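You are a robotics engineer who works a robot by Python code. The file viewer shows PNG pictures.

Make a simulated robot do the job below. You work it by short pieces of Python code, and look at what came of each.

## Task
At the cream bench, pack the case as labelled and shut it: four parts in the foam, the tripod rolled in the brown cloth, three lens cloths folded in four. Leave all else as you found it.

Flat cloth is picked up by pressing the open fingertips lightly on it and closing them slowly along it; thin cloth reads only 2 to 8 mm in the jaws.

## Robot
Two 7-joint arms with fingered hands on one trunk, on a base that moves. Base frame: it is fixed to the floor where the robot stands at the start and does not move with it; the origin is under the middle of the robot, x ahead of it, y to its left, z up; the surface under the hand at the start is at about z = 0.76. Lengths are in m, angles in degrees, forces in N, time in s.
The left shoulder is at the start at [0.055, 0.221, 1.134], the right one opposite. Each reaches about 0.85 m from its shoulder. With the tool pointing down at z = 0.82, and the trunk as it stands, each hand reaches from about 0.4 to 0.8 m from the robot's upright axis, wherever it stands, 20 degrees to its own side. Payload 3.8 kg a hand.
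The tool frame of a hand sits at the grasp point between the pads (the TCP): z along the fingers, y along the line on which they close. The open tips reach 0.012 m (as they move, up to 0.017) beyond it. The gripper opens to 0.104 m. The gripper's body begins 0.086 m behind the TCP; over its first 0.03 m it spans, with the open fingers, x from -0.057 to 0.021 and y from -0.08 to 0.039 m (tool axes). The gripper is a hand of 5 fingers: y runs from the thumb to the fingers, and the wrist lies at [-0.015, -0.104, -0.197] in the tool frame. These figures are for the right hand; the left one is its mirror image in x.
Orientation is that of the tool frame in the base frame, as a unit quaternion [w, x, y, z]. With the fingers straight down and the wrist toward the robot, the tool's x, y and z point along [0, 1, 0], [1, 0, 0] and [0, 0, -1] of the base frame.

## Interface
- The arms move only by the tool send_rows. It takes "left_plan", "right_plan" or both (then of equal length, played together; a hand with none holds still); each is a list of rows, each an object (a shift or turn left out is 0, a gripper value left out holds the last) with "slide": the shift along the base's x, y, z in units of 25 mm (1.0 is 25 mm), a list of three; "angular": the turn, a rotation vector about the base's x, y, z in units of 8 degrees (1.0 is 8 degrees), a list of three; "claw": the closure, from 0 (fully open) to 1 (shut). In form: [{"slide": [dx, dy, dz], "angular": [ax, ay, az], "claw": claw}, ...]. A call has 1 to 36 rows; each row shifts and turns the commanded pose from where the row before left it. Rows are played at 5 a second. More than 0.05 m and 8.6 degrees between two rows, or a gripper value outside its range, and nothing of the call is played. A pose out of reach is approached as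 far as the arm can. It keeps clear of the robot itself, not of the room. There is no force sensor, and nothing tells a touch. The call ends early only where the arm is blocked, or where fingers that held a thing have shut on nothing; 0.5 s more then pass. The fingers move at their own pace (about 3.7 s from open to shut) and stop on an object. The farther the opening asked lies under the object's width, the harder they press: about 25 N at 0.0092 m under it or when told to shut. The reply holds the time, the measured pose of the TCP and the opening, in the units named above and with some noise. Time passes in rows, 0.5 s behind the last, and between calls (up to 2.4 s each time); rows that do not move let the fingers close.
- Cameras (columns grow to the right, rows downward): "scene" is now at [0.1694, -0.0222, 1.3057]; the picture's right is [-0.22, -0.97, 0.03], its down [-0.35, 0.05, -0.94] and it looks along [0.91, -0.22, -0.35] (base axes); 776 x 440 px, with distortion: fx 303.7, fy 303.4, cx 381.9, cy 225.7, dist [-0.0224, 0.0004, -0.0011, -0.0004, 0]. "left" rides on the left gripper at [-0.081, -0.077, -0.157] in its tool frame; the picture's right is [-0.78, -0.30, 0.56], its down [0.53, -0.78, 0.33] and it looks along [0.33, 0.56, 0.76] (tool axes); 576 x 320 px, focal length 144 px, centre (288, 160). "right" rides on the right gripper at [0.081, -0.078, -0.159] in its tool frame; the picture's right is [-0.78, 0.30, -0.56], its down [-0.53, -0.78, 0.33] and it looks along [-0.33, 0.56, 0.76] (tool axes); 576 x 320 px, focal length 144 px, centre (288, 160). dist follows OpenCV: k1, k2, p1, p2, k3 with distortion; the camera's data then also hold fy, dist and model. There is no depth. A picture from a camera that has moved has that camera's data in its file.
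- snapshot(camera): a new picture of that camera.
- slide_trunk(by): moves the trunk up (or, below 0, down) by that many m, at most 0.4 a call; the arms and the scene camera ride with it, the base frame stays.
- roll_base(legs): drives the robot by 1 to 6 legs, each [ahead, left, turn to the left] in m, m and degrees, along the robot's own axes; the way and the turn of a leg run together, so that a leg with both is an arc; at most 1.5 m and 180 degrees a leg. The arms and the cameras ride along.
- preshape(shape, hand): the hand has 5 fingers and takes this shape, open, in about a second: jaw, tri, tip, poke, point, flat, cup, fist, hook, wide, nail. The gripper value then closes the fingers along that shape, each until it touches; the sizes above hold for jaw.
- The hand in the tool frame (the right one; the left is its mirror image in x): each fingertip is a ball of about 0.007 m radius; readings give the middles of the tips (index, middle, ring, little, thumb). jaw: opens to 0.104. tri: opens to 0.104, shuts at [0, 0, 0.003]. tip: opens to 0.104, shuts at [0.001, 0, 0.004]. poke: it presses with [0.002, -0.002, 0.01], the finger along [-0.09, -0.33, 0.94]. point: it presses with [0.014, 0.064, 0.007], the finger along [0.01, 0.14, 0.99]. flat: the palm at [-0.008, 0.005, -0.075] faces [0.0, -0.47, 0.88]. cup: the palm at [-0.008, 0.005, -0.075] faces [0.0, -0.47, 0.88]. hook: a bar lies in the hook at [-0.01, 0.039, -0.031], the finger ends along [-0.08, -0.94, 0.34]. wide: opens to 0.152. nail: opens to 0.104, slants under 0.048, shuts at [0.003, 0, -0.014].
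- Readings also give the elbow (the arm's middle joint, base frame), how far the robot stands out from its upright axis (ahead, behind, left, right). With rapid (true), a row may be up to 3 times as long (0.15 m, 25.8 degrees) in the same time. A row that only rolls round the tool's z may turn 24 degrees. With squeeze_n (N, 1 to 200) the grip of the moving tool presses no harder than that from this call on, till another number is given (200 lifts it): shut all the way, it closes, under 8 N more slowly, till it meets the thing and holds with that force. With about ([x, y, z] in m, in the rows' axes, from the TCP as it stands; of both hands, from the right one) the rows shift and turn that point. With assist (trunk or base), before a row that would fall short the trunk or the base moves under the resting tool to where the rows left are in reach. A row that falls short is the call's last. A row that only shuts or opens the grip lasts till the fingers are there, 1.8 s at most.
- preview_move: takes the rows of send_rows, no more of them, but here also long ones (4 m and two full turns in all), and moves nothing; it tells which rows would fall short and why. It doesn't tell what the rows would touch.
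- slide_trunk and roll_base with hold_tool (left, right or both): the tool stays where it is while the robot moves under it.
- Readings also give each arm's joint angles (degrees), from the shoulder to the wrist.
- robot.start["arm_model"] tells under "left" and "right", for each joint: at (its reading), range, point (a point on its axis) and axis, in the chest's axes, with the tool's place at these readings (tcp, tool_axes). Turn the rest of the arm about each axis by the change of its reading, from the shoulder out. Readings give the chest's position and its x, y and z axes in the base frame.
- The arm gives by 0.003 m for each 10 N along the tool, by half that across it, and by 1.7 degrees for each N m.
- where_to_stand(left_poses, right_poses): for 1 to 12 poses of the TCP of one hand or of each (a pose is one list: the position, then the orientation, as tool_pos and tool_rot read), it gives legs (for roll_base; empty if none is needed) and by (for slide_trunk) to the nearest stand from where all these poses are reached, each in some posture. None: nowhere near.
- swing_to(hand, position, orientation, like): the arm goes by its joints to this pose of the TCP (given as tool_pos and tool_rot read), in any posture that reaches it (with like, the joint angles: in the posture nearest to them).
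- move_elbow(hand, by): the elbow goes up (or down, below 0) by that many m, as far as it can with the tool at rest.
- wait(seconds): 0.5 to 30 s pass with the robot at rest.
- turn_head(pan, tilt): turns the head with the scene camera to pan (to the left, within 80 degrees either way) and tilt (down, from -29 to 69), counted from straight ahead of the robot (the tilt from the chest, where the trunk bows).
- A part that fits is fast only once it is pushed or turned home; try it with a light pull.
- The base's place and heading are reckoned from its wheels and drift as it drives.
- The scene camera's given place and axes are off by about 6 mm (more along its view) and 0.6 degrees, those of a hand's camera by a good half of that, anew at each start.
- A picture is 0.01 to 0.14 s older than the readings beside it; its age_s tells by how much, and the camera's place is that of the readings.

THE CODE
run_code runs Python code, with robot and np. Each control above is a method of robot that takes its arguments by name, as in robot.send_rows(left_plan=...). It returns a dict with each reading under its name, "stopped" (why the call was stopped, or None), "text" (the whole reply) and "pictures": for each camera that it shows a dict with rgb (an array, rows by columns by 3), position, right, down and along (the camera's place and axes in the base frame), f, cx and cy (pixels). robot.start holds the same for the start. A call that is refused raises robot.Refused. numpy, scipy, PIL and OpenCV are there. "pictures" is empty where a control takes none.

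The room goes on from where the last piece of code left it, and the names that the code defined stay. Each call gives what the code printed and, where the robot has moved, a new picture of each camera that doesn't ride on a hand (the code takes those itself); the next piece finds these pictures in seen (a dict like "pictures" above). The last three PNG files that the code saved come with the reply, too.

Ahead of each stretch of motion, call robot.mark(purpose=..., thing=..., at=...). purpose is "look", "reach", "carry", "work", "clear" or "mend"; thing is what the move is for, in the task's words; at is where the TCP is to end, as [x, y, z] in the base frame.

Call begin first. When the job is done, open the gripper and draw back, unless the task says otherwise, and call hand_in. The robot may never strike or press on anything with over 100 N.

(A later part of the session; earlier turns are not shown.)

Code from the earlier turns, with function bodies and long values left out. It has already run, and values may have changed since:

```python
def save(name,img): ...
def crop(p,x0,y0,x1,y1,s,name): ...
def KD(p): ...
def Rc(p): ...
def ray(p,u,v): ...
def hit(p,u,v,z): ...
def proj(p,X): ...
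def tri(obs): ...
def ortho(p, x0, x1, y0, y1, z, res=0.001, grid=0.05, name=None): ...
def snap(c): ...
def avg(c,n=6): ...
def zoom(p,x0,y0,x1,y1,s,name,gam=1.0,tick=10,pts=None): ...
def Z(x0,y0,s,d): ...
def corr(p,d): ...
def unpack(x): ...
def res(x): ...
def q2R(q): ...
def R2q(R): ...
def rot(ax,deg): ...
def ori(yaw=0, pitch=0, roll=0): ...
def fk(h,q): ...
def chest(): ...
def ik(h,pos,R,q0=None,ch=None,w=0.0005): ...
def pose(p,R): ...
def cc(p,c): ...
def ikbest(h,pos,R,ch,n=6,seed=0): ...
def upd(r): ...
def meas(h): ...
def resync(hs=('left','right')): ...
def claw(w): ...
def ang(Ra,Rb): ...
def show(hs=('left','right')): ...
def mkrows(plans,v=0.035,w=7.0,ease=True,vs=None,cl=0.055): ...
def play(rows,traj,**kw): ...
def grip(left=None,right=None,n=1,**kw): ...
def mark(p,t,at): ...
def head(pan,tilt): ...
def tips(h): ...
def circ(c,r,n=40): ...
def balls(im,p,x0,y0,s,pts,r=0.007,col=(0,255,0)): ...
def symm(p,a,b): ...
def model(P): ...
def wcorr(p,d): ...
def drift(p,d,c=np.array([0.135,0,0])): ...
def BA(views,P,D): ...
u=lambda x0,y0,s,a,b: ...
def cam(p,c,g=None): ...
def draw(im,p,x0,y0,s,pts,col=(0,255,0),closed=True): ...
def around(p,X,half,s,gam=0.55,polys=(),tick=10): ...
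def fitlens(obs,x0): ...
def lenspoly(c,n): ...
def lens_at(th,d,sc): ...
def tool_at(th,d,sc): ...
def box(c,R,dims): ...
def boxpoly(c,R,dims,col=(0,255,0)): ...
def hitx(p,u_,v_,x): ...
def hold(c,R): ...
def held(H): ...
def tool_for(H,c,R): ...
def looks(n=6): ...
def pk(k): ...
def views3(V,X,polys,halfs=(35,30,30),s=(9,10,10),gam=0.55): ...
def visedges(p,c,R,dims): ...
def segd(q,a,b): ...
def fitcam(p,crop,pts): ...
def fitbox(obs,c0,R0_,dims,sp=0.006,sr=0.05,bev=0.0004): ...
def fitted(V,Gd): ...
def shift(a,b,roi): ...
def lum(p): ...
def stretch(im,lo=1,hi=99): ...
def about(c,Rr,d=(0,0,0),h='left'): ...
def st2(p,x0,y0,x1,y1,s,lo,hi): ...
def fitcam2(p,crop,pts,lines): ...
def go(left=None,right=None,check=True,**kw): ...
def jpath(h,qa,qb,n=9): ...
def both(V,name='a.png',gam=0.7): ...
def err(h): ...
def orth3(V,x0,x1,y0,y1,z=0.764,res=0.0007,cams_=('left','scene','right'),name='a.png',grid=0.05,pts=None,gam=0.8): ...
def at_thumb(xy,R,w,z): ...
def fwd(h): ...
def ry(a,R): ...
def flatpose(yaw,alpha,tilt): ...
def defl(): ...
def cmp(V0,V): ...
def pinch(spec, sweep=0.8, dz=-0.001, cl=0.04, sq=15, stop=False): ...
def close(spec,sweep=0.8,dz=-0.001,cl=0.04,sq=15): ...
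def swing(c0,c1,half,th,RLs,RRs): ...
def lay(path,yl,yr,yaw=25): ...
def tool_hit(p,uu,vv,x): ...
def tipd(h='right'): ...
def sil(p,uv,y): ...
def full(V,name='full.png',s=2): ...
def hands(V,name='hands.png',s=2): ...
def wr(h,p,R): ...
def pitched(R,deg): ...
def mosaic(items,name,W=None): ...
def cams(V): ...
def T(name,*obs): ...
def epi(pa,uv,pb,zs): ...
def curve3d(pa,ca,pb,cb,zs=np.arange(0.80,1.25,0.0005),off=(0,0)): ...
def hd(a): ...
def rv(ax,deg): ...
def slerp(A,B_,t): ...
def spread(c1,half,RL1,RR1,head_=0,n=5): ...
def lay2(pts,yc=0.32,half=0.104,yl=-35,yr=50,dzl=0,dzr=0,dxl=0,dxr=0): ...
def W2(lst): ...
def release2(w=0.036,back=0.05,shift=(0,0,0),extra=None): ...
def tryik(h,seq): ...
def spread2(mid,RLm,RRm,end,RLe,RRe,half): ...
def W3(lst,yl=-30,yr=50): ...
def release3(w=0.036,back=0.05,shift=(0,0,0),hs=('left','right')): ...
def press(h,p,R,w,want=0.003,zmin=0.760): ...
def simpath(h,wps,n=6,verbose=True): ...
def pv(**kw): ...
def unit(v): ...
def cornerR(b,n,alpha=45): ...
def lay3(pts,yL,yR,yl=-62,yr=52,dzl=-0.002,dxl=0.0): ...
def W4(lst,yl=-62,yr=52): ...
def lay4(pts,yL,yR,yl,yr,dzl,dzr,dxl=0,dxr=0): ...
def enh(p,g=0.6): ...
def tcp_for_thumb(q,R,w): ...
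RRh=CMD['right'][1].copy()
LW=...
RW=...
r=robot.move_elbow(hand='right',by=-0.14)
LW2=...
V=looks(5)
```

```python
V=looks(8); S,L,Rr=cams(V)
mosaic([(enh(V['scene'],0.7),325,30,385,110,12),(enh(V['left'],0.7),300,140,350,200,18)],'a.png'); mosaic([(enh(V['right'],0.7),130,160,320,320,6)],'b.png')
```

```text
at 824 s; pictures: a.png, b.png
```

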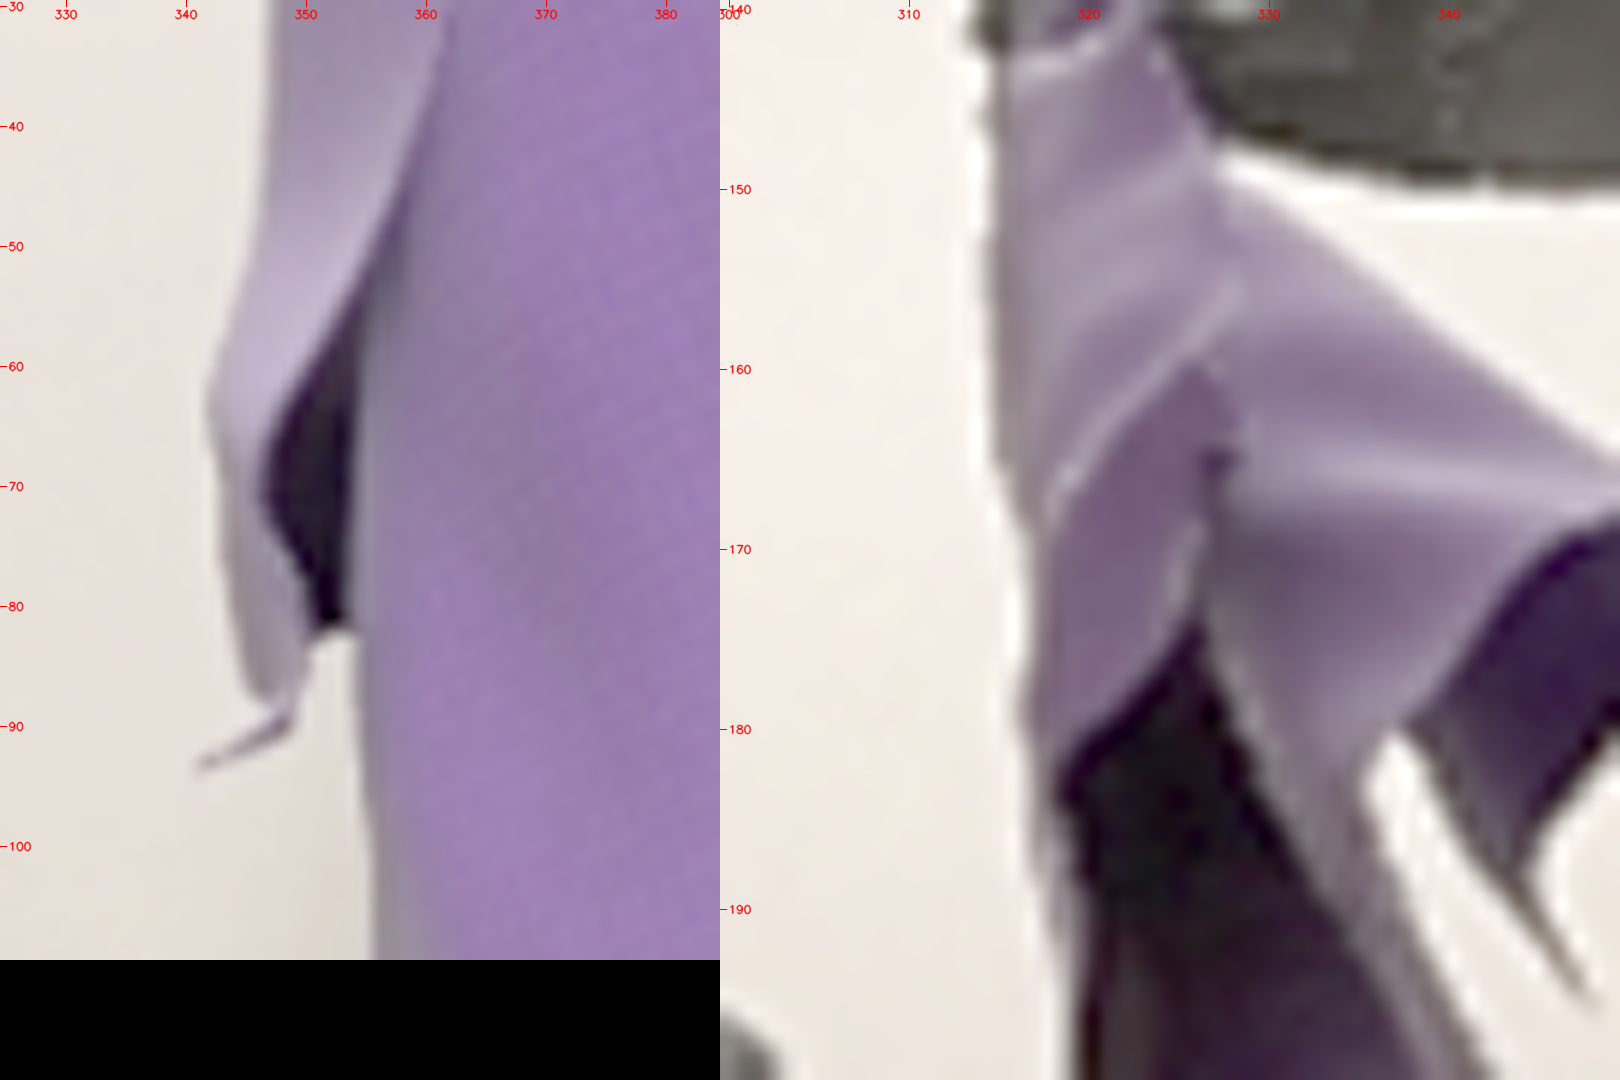

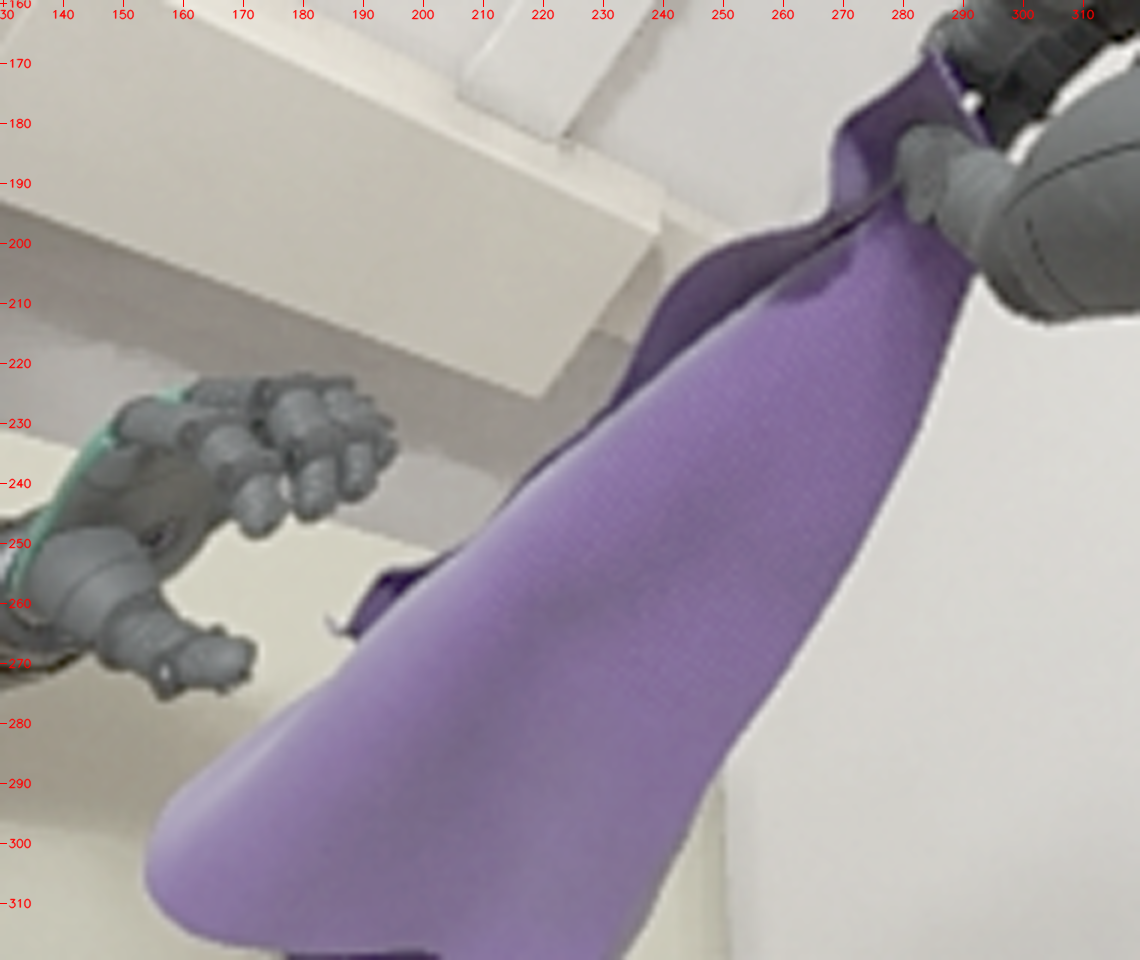

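```python
o=np.array([-0.5,1.0])
tp=tips('left')
for k in (0,4): print(k,tp[k],proj(S,tp[k]),proj(L,tp[k]))
tip=T('tip',(S,*(np.array([341,93.5])+o)),(Rr,183.5,262)); print(proj(L,tip))
bend=T('bend',(S,*(np.array([348.5,89.5])+o)),(Rr,188,265.5)); print(proj(L,bend))
bul=T('bulge',(S,*(np.array([346.5,68])+o)),(Rr,194,255)); print(proj(L,bul))
lo=T('low',(S,*(np.array([391,153])+o)),(L,359.5,237))
nr=T('other',(S,*(np.array([417.5,73.5])+o)),(L,348,195.5))
zz=np.arange(0.98,1.2,0.0005)
print('body hem',curve3d(S,[np.array(p)+o for p in [(356,127),(365,120),(378,114),(390,108),(398,100)]],L,[(335,186),(337.5,179),(341,175),(345,170),(351,168),(354,169)],zz))
print('body hem2',curve3d(S,[np.array(p)+o for p in [(356,127),(365,120),(378,114),(390,108),(398,100)]],L,[(326,175),(329,182),(334,191),(338,200),(345,212),(353,225)],zz))
for uv in [(326.5,166),(326,170),(325,175),(322,179),(318.5,182.5),(319,190),(320,205)]:
    print(uv,[(np.round(hit(L,*uv,z),3).tolist(), np.round(proj(S,hit(L,*uv,z))[0]).tolist()) for z in (1.07,1.085,1.10)])
```

```text
0 [0.521  0.3817 1.0579] [[277.093 145.956]] [[291.4463 169.139 ]]
4 [0.5388 0.3699 1.0138] [[299.3489 168.04  ]] [[298.8406 201.9995]]
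tip [0.543  0.3002 1.1108] [[2.1, 1.9], [1.4, -2.1]]
[[329.245 167.365]]
bend [0.5508 0.294  1.1127] [[1.5, 1.4], [1.0, -1.6]]
[[330.5883 170.3751]]
bulge [0.5485 0.2929 1.1355] [[1.9, 1.9], [1.2, -1.9]]
[[328.5947 162.8831]]
low [0.5964 0.2557 1.0072] [[-1.2, -1.1], [1.6, 0.7]]
other [0.6129 0.2256 1.1121] [[-2.0, -1.6], [1.4, 0.5]]
body hem [[0.5248 0.2846 1.084  0.157 ]
 [0.5272 0.2744 1.0915 0.2103]
 [0.5293 0.2602 1.098  0.2565]
 [0.535  0.2479 1.1025 4.2019]
 [0.5396 0.2398 1.1095 5.381 ]]
body hem2 [[0.5641 0.2942 1.062  0.0339]
 [0.5762 0.2847 1.0655 0.2069]
 [0.5936 0.2706 1.0655 0.0883]
 [0.6097 0.2567 1.0665 0.2038]
 [0.6213 0.2473 1.0725 0.1348]]
(326.5, 166) [([0.514, 0.327, 1.07], [318.0, 142.0]), ([0.524, 0.319, 1.085], [325.0, 126.0]), ([0.534, 0.312, 1.1], [331.0, 109.0])]
(326, 170) [([0.522, 0.325, 1.07], [322.0, 139.0]), ([0.532, 0.317, 1.085], [328.0, 123.0]), ([0.543, 0.31, 1.1], [335.0, 106.0])]
(325, 175) [([0.532, 0.323, 1.07], [326.0, 134.0]), ([0.543, 0.315, 1.085], [333.0, 118.0]), ([0.555, 0.307, 1.1], [340.0, 101.0])]
(322, 179) [([0.541, 0.325, 1.07], [326.0, 130.0]), ([0.553, 0.317, 1.085], [333.0, 114.0]), ([0.565, 0.31, 1.1], [340.0, 97.0])]
(318.5, 182.5) [([0.55, 0.328, 1.07], [325.0, 127.0]), ([0.562, 0.321, 1.085], [332.0, 110.0]), ([0.575, 0.314, 1.1], [339.0, 93.0])]
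(319, 190) [([0.567, 0.322, 1.07], [334.0, 120.0]), ([0.581, 0.314, 1.085], [341.0, 103.0]), ([0.595, 0.306, 1.1], [348.0, 87.0])]
(320, 205) [([0.605, 0.307, 1.07], [351.0, 106.0]), ([0.623, 0.298, 1.085], [360.0, 90.0]), ([0.64, 0.289, 1.1], [368.0, 73.0])]
at 824 s; pictures: none, as the robot has not moved
```

```python
RQ=ori(-55,120)
pre=np.array([0.533,0.326,1.088])
mark('reach','purple lens cloth',pre)
go(left=[(pre,RQ,claw(0.026))],v=0.014,cl=0.06)
V=looks(8); S,L,Rr=cams(V)
show()
mosaic([(enh(V['scene'],0.7),310,45,385,135,11),(enh(V['left'],0.7),270,140,335,210,15)],'a.png'); mosaic([(enh(V['right'],0.7),160,225,225,285,15)],'b.png')
```

```text
t 825.6 stopped None
left [0.5322 0.3258 1.0881] err [-0.8 -0.2  0.1] ang 0.2 open 0.0261 q [11.4, 12.7, -7.1, 103.3, -5.3, 61.0, 52.0] elb [0.155, 0.4812, 0.8488]
right [0.5846 0.2551 1.3109] err [-0.4  0.1  0.9] ang 0.2 open 0.0047 q [113.5, 31.8, -73.0, 74.1, -23.7, 50.8, 129.1] elb [0.368, -0.1511, 1.2079]
at 826 s; pictures: scene, a.png, b.png
```

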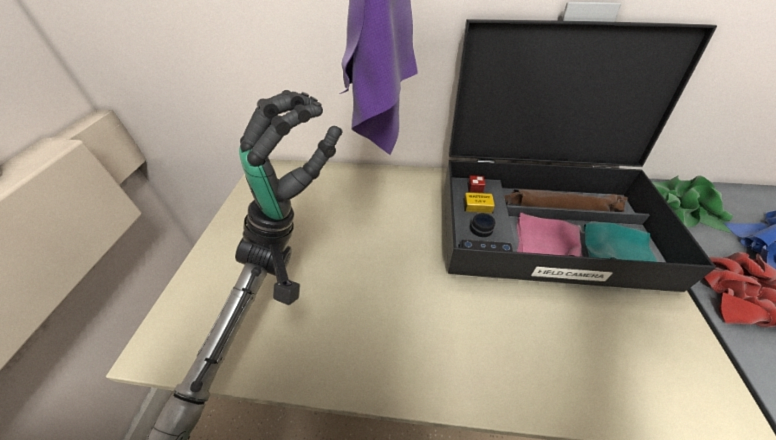

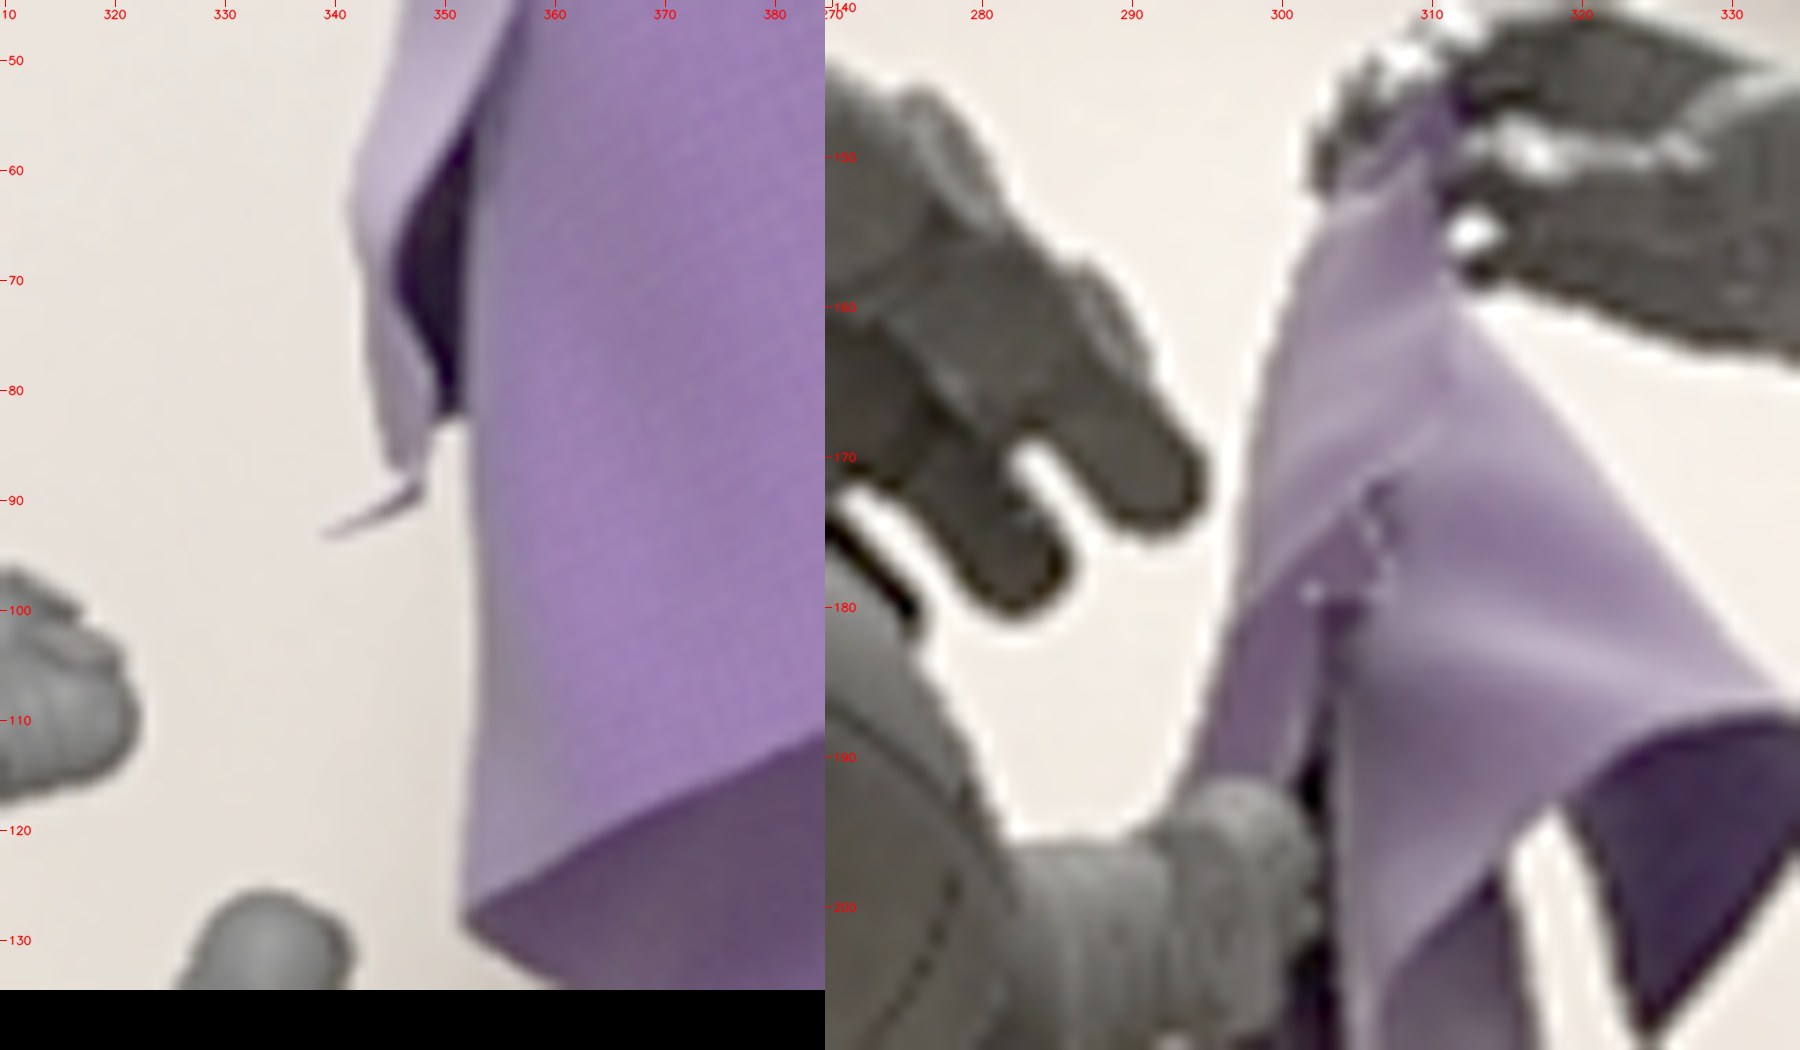

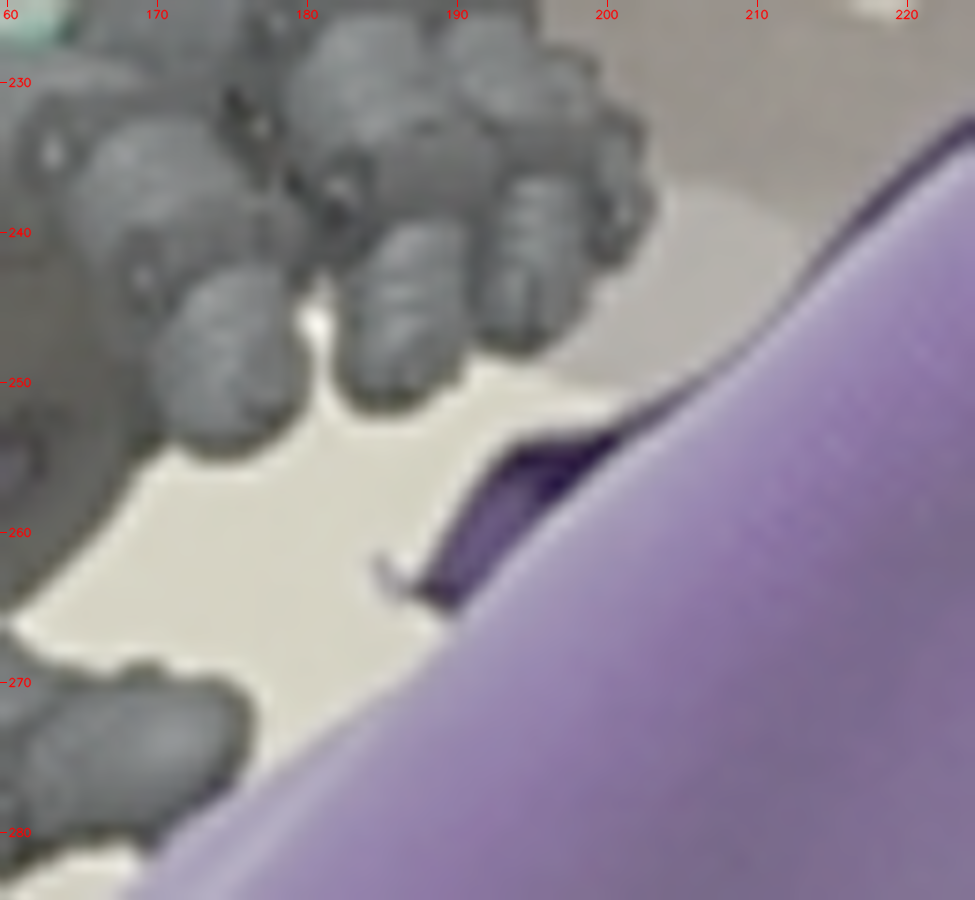

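```python
tp=tips('left')
for k in (0,1,4): print(k,tp[k],proj(S,tp[k]),proj(L,tp[k]),proj(Rr,tp[k]))
o=np.array([-0.5,1.0])
tip=T('tip',(S,*(np.array([339,93.3])+o)),(L,302,179))
bend=T('bend',(S,*(np.array([347.5,89.5])+o)),(L,306.5,179.5))
bul=T('bulge',(S,*(np.array([345.5,68])+o)),(L,306,173))
print(proj(Rr,tip),proj(Rr,bend),proj(Rr,bul))
zz=np.arange(1.05,1.2,0.0005)
print(curve3d(S,[np.array(p)+o for p in [(346,87),(349,83),(344,86)]],L,[(302,180),(302.3,186),(301,191),(298,196)],zz))
print('body',curve3d(S,[np.array(p)+o for p in [(352,127),(353,110),(352,90)]],L,[(304.5,182),(304.5,190),(305,200),(305.5,210)],zz))
print('body hem',curve3d(S,[np.array(p)+o for p in [(353,127),(362,121),(375,115)]],L,[(307,210),(308,204),(314,197),(318,193),(324,188),(333,187)],zz))
```

```text
0 [0.5234 0.3278 1.1067] [[313.6261 107.1441]] [[292.4934 170.8483]] [[178.3754 244.0628]]
1 [0.5373 0.3377 1.107 ] [[308.604  100.7784]] [[283.4762 176.4892]] [[188.8278 241.9971]]
4 [0.5396 0.3147 1.0721] [[333.6803 129.65  ]] [[298.4628 198.0404]] [[173.9446 268.8108]]
tip [0.5399 0.3054 1.1147] [[-1.7, -0.6], [1.0, 0.6]]
bend [0.5417 0.2964 1.1186] [[-2.1, -0.8], [1.2, 0.7]]
bulge [0.5432 0.2958 1.1395] [[-1.3, -0.5], [0.7, 0.4]]
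[[185.5173 254.6194]] [[185.7021 258.0564]] [[193.7844 248.5107]]
[[0.5619 0.301  1.112  0.4071]
 [0.5658 0.2981 1.115  1.5261]
 [0.556  0.3016 1.1155 0.0159]]
body [[0.5544 0.2968 1.067  2.6268]
 [0.563  0.2957 1.0845 0.0981]
 [0.5639 0.2949 1.108  0.1847]]
body hem [[0.5304 0.2895 1.0805 0.0244]
 [0.5263 0.2777 1.0905 0.1056]
 [0.5275 0.2632 1.0975 0.8266]]
at 826 s; pictures: none, as the robot has not moved
```

```python
RQ=ori(-62,134); wq=0.04
b1=tcp_for_thumb([0.539,0.305,1.09],RQ,wq); b2=tcp_for_thumb([0.54,0.278,1.093],RQ,wq); print(b1,b2)
mark('reach','purple lens cloth',b2)
go(left=[(b1,RQ,claw(wq)),(b2,RQ,claw(wq))],v=0.006,cl=0.06)
robot.wait(seconds=0.6)
V=looks(6); S,L,Rr=cams(V)
show(['left'])
mosaic([(enh(V['scene'],0.7),315,45,400,140,10),(enh(V['left'],0.7),270,150,335,220,15)],'a.png'); mosaic([(enh(V['right'],0.7),160,225,235,295,13)],'b.png')
```

```text
[0.529  0.3238 1.1077] [0.53   0.2968 1.1107]
t 827.7 stopped None
left [0.5293 0.2968 1.1108] err [-0.7  0.   0.1] ang 0.2 open 0.0402 q [21.3, 12.5, -20.0, 95.0, 9.9, 71.3, 42.7] elb [0.2019, 0.473, 0.858]
at 828 s; pictures: scene, a.png, b.png
```

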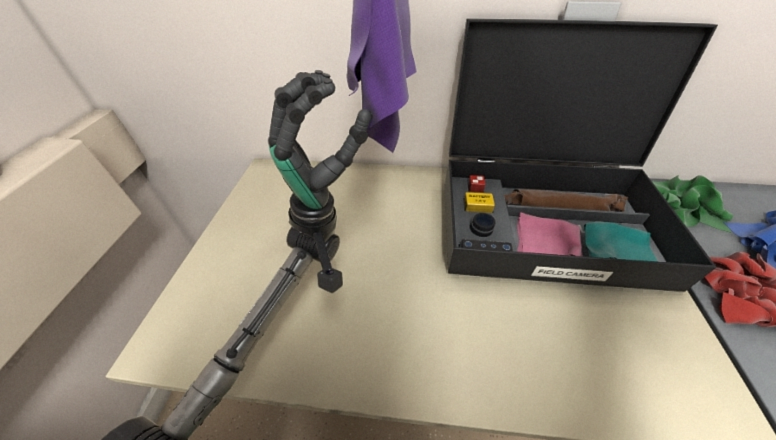

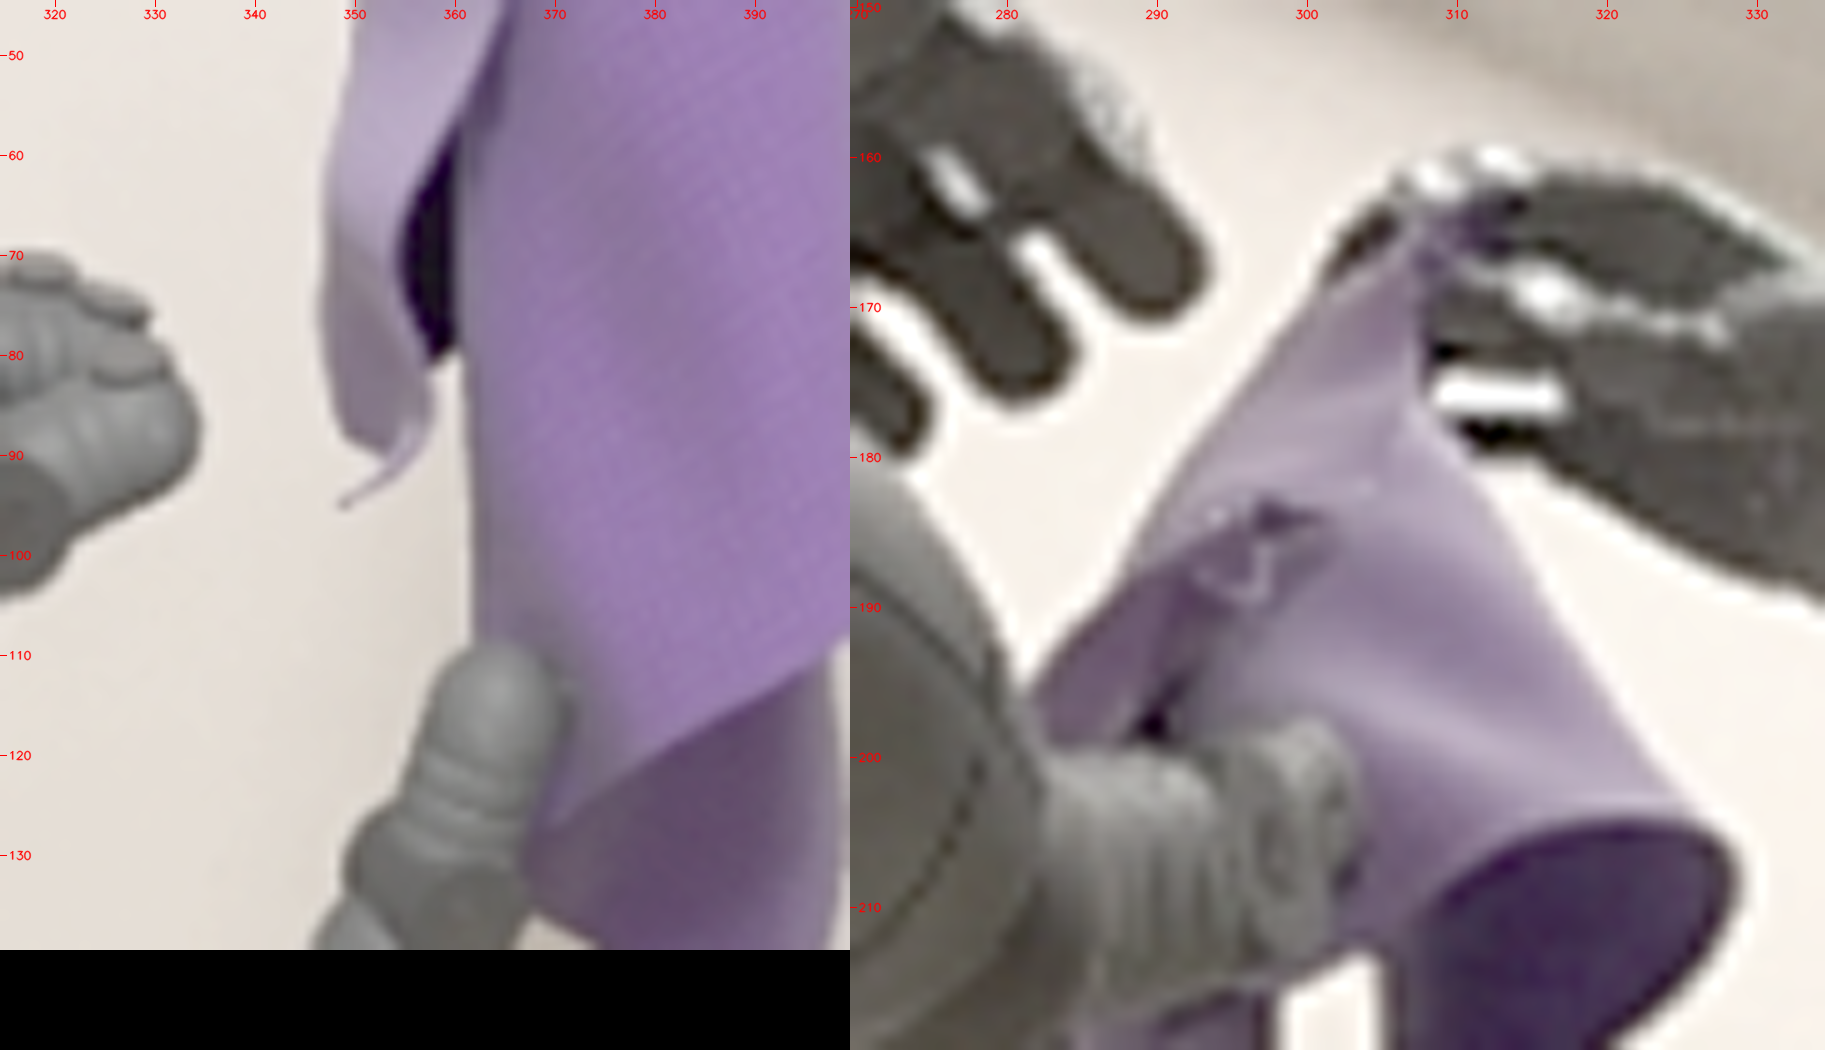

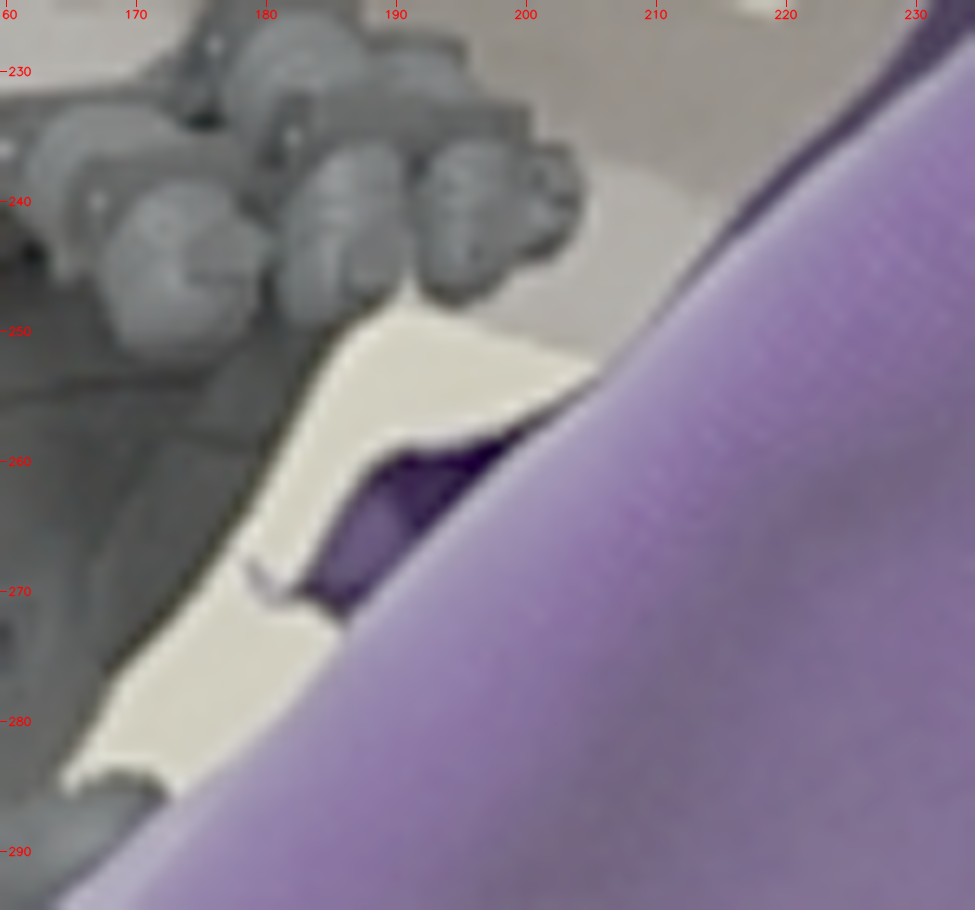

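```python
tp=tips('left')
for k in (0,1,4): print(k,tp[k],proj(S,tp[k]),proj(L,tp[k]),proj(Rr,tp[k]))
oR=np.array([3,-6])
tip=T('tip',(S,*(np.array([348.5,95])+o)),(L,293,188)); T('tipR',(S,*(np.array([348.5,95])+o)),(Rr,*(np.array([178.5,267.5])+oR)))
bend=T('bend',(S,*(np.array([356.5,89])+o)),(L,296.5,189.5)); T('bendR',(S,*(np.array([356.5,89])+o)),(Rr,*(np.array([182,270.5])+oR)))
bul=T('bulge',(S,*(np.array([354.5,70])+o)),(L,297,184)); T('bulR',(S,*(np.array([354.5,70])+o)),(Rr,*(np.array([189,259.5])+oR)))
T('hemfold',(S,*(np.array([350,88.5])+o)),(L,282,197))
for uv in [(293,192),(291,196),(288,199)]:
    print(uv,[(np.round(hit(L,*uv,z),3).tolist(), np.round(proj(S,hit(L,*uv,z))[0]).tolist()) for z in (1.105,1.112,1.12)])
```

```text
0 [0.5164 0.3075 1.1334] [[326.4803  84.1152]] [[291.242  166.8789]] [[177.0632 240.1489]]
1 [0.5311 0.3158 1.1337] [[322.2145  77.7827]] [[282.4549 172.1911]] [[188.6371 238.9518]]
4 [0.5394 0.2777 1.0937] [[363.2663 112.9627]] [[299.7254 203.1597]] [[169.6221 282.2191]]
tip [0.5358 0.2923 1.1138] [[-0.1, -0.0], [0.0, 0.0]]
tipR [0.539  0.2936 1.1129] [[-0.6, -0.5], [-0.4, 0.6]]
bend [0.539  0.285  1.1193] [[-1.2, -0.2], [0.7, 0.6]]
bendR [0.5445 0.2859 1.1176] [[-0.9, -0.8], [-0.6, 0.9]]
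bulge [0.5408 0.2858 1.1377] [[-1.2, -0.2], [0.6, 0.5]]
bulR [0.5436 0.2864 1.1377] [[-1.2, -1.3], [-0.8, 1.3]]
hemfold [0.5572 0.2978 1.112 ] [[-2.2, -0.3], [1.3, 1.1]]
(293, 192) [([0.536, 0.291, 1.105], [350.0, 104.0]), ([0.541, 0.29, 1.112], [351.0, 96.0]), ([0.546, 0.289, 1.12], [352.0, 86.0])]
(291, 196) [([0.543, 0.291, 1.105], [352.0, 101.0]), ([0.548, 0.29, 1.112], [353.0, 93.0]), ([0.553, 0.288, 1.12], [354.0, 83.0])]
(288, 199) [([0.55, 0.292, 1.105], [352.0, 98.0]), ([0.555, 0.291, 1.112], [353.0, 90.0]), ([0.561, 0.29, 1.12], [354.0, 81.0])]
at 828 s; pictures: none, as the robot has not moved
```

```python
RQ=ori(-64,138); wq=0.036
c1=tcp_for_thumb([0.543,0.274,1.106],RQ,wq); c2=tcp_for_thumb([0.546,0.2735,1.121],RQ,wq); c3=tcp_for_thumb([0.552,0.2735,1.123],RQ,wq)
go(left=[(c1,RQ,claw(wq)),(c2,RQ,claw(wq)),(c3,RQ,claw(wq))],v=0.006,cl=0.06)
V=looks(6); S,L,Rr=cams(V)
show(['left']); tp=tips('left')
for k in (0,1,4): print(k,tp[k],proj(S,tp[k]),proj(L,tp[k]),proj(Rr,tp[k]))
mosaic([(enh(V['scene'],0.7),315,35,400,130,10),(enh(V['left'],0.7),270,160,335,230,15)],'a.png'); mosaic([(enh(V['right'],0.7),160,225,235,295,13)],'b.png')
```

```text
t 830.2 stopped None
left [0.5417 0.2923 1.1381] err [-1.1 -0.   0.3] ang 0.5 open 0.0371 q [27.9, 13.1, -24.3, 92.0, 16.3, 72.4, 39.9] elb [0.2319, 0.4751, 0.8709]
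0 [0.5285 0.3043 1.1572] [[329.559   55.2973]] [[291.4266 167.4519]] [[192.3266 232.5601]]
1 [0.5442 0.3112 1.158 ] [[326.5918  48.8947]] [[282.9652 173.3963]] [[203.6397 232.3065]]
4 [0.5514 0.2736 1.1234] [[367.293   82.8933]] [[299.1898 201.7845]] [[187.9892 271.568 ]]
at 830 s; pictures: scene, a.png, b.png
```

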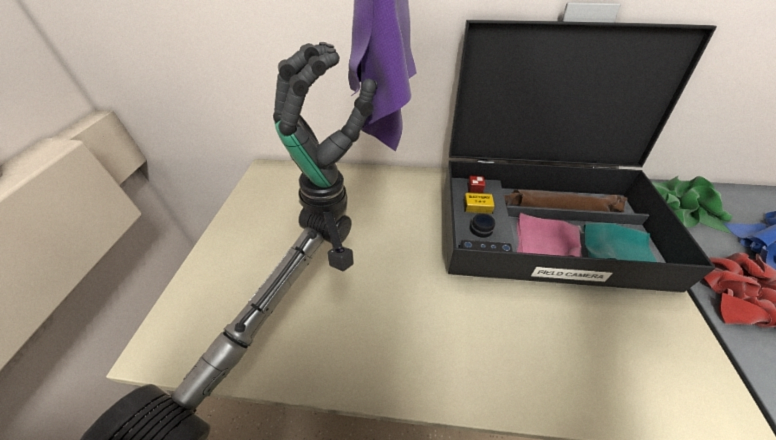

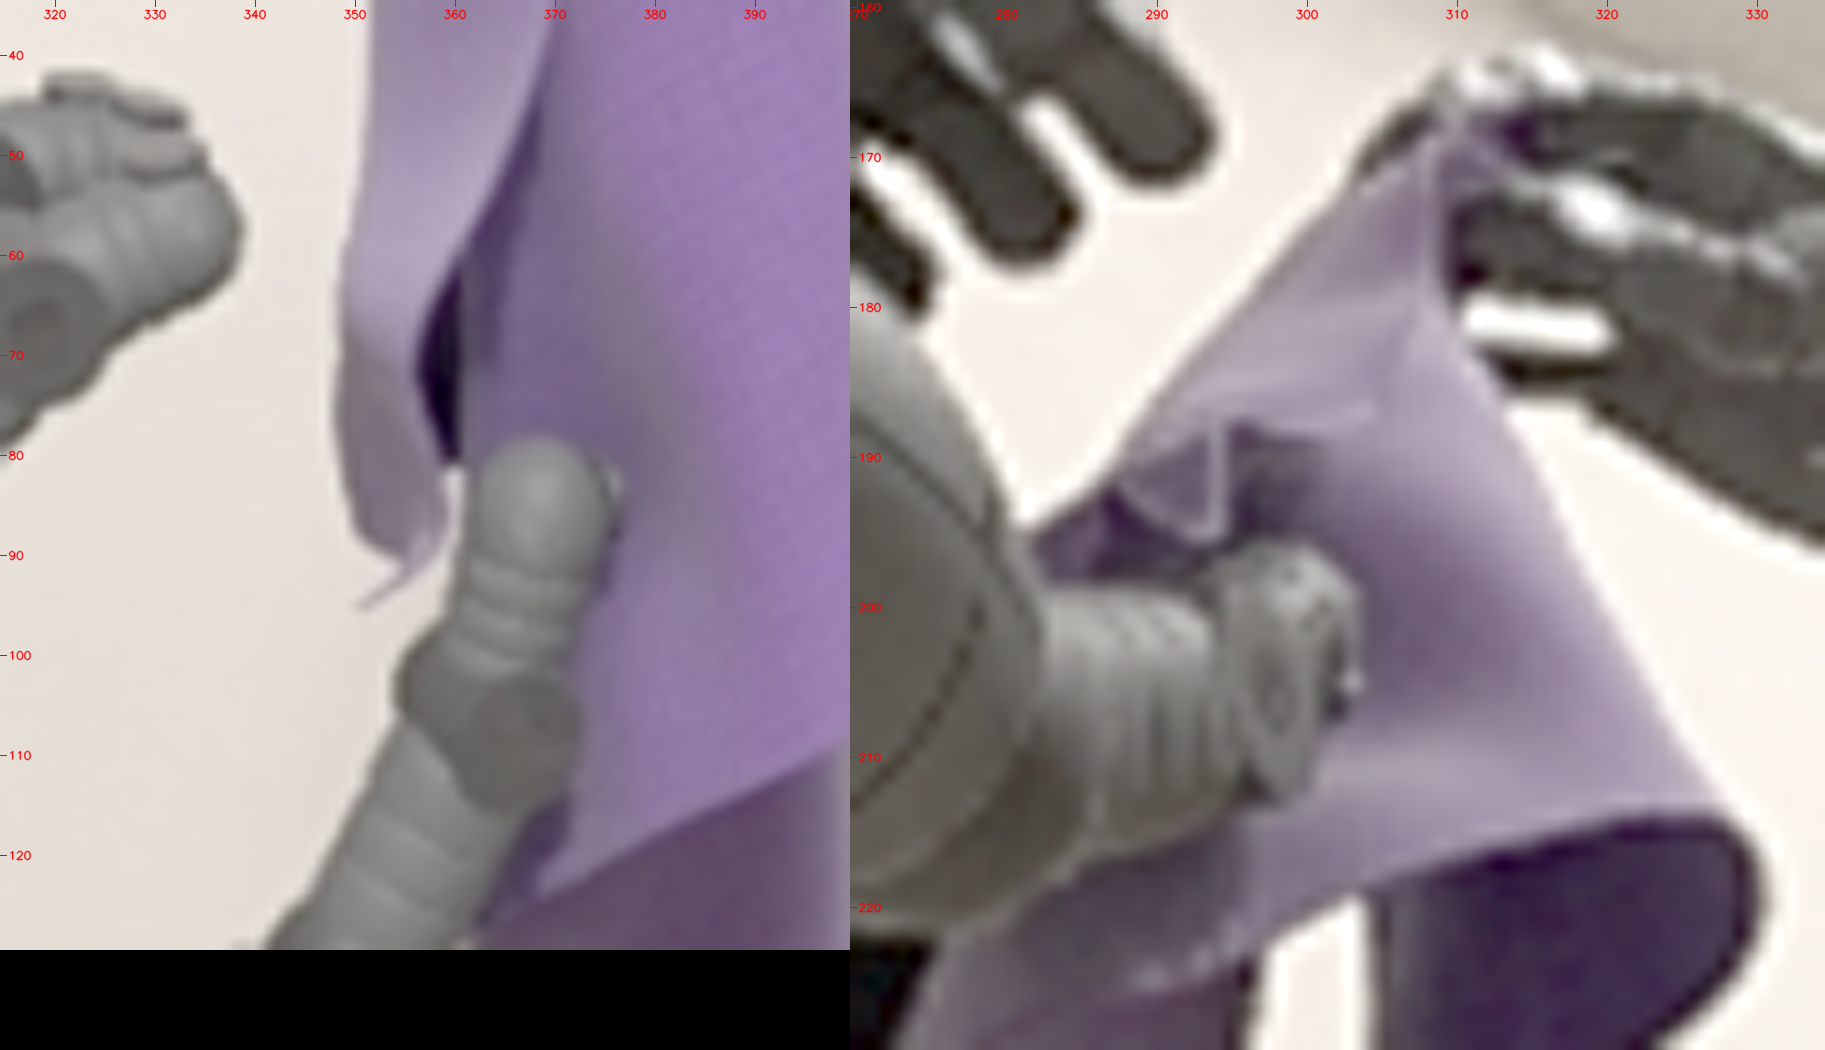

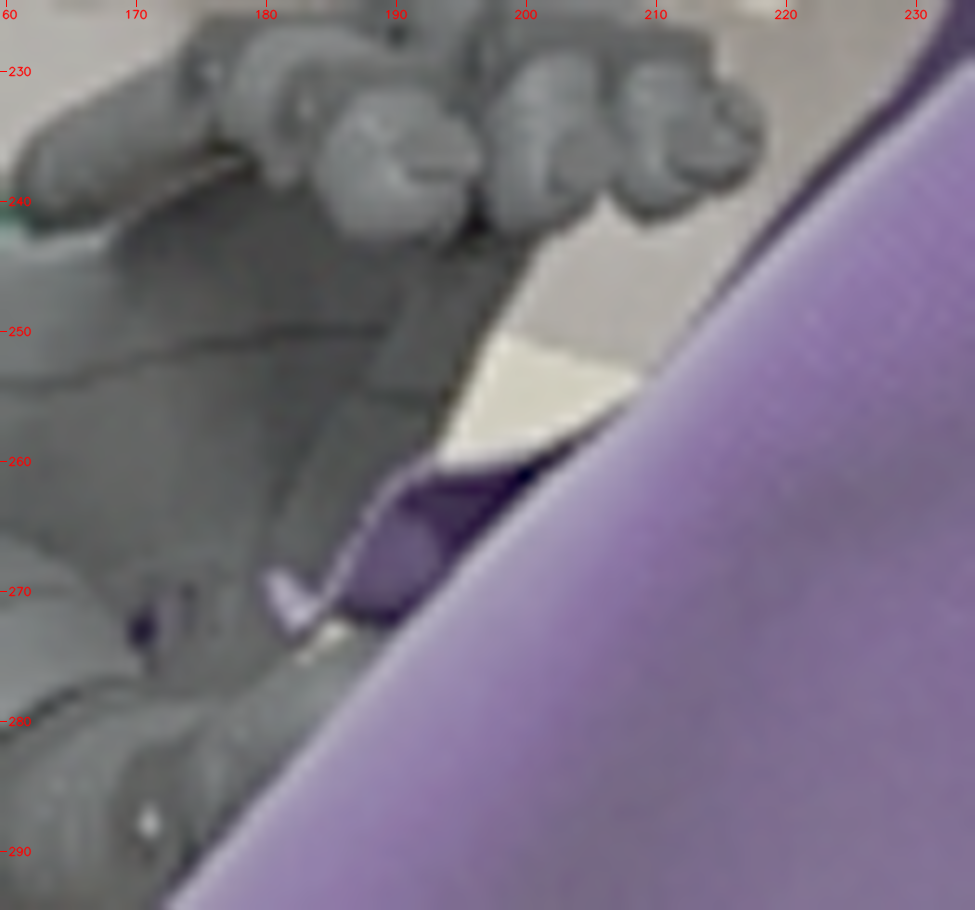

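```python
Gq=tcp_for_thumb([0.5535,0.277,1.128],RQ,0.003); print(Gq)
go(left=[(Gq,RQ,1)],v=0.005,cl=0.05,squeeze_n=15,ease=False)
grip(left=1)
V=looks(4); S,L,Rr=cams(V)
show()
mosaic([(enh(V['scene'],0.7),315,35,400,130,10),(enh(V['left'],0.7),270,160,335,230,15)],'a.png'); mosaic([(enh(V['right'],0.7),160,225,235,295,13)],'b.png')
```

```text
[0.5497 0.2848 1.1318]
t 832.8 stopped None
left [0.5491 0.2845 1.1316] err [-0.6 -0.3 -0.2] ang 0.5 open 0.0 q [29.2, 11.8, -25.1, 89.0, 15.8, 73.8, 39.7] elb [0.238, 0.468, 0.872]
right [0.5845 0.2552 1.311 ] err [-0.5  0.2  1. ] ang 0.3 open 0.0047 q [113.4, 31.8, -73.0, 74.1, -23.7, 50.7, 129.1] elb [0.3681, -0.1509, 1.2079]
at 833 s; pictures: scene, a.png, b.png
```

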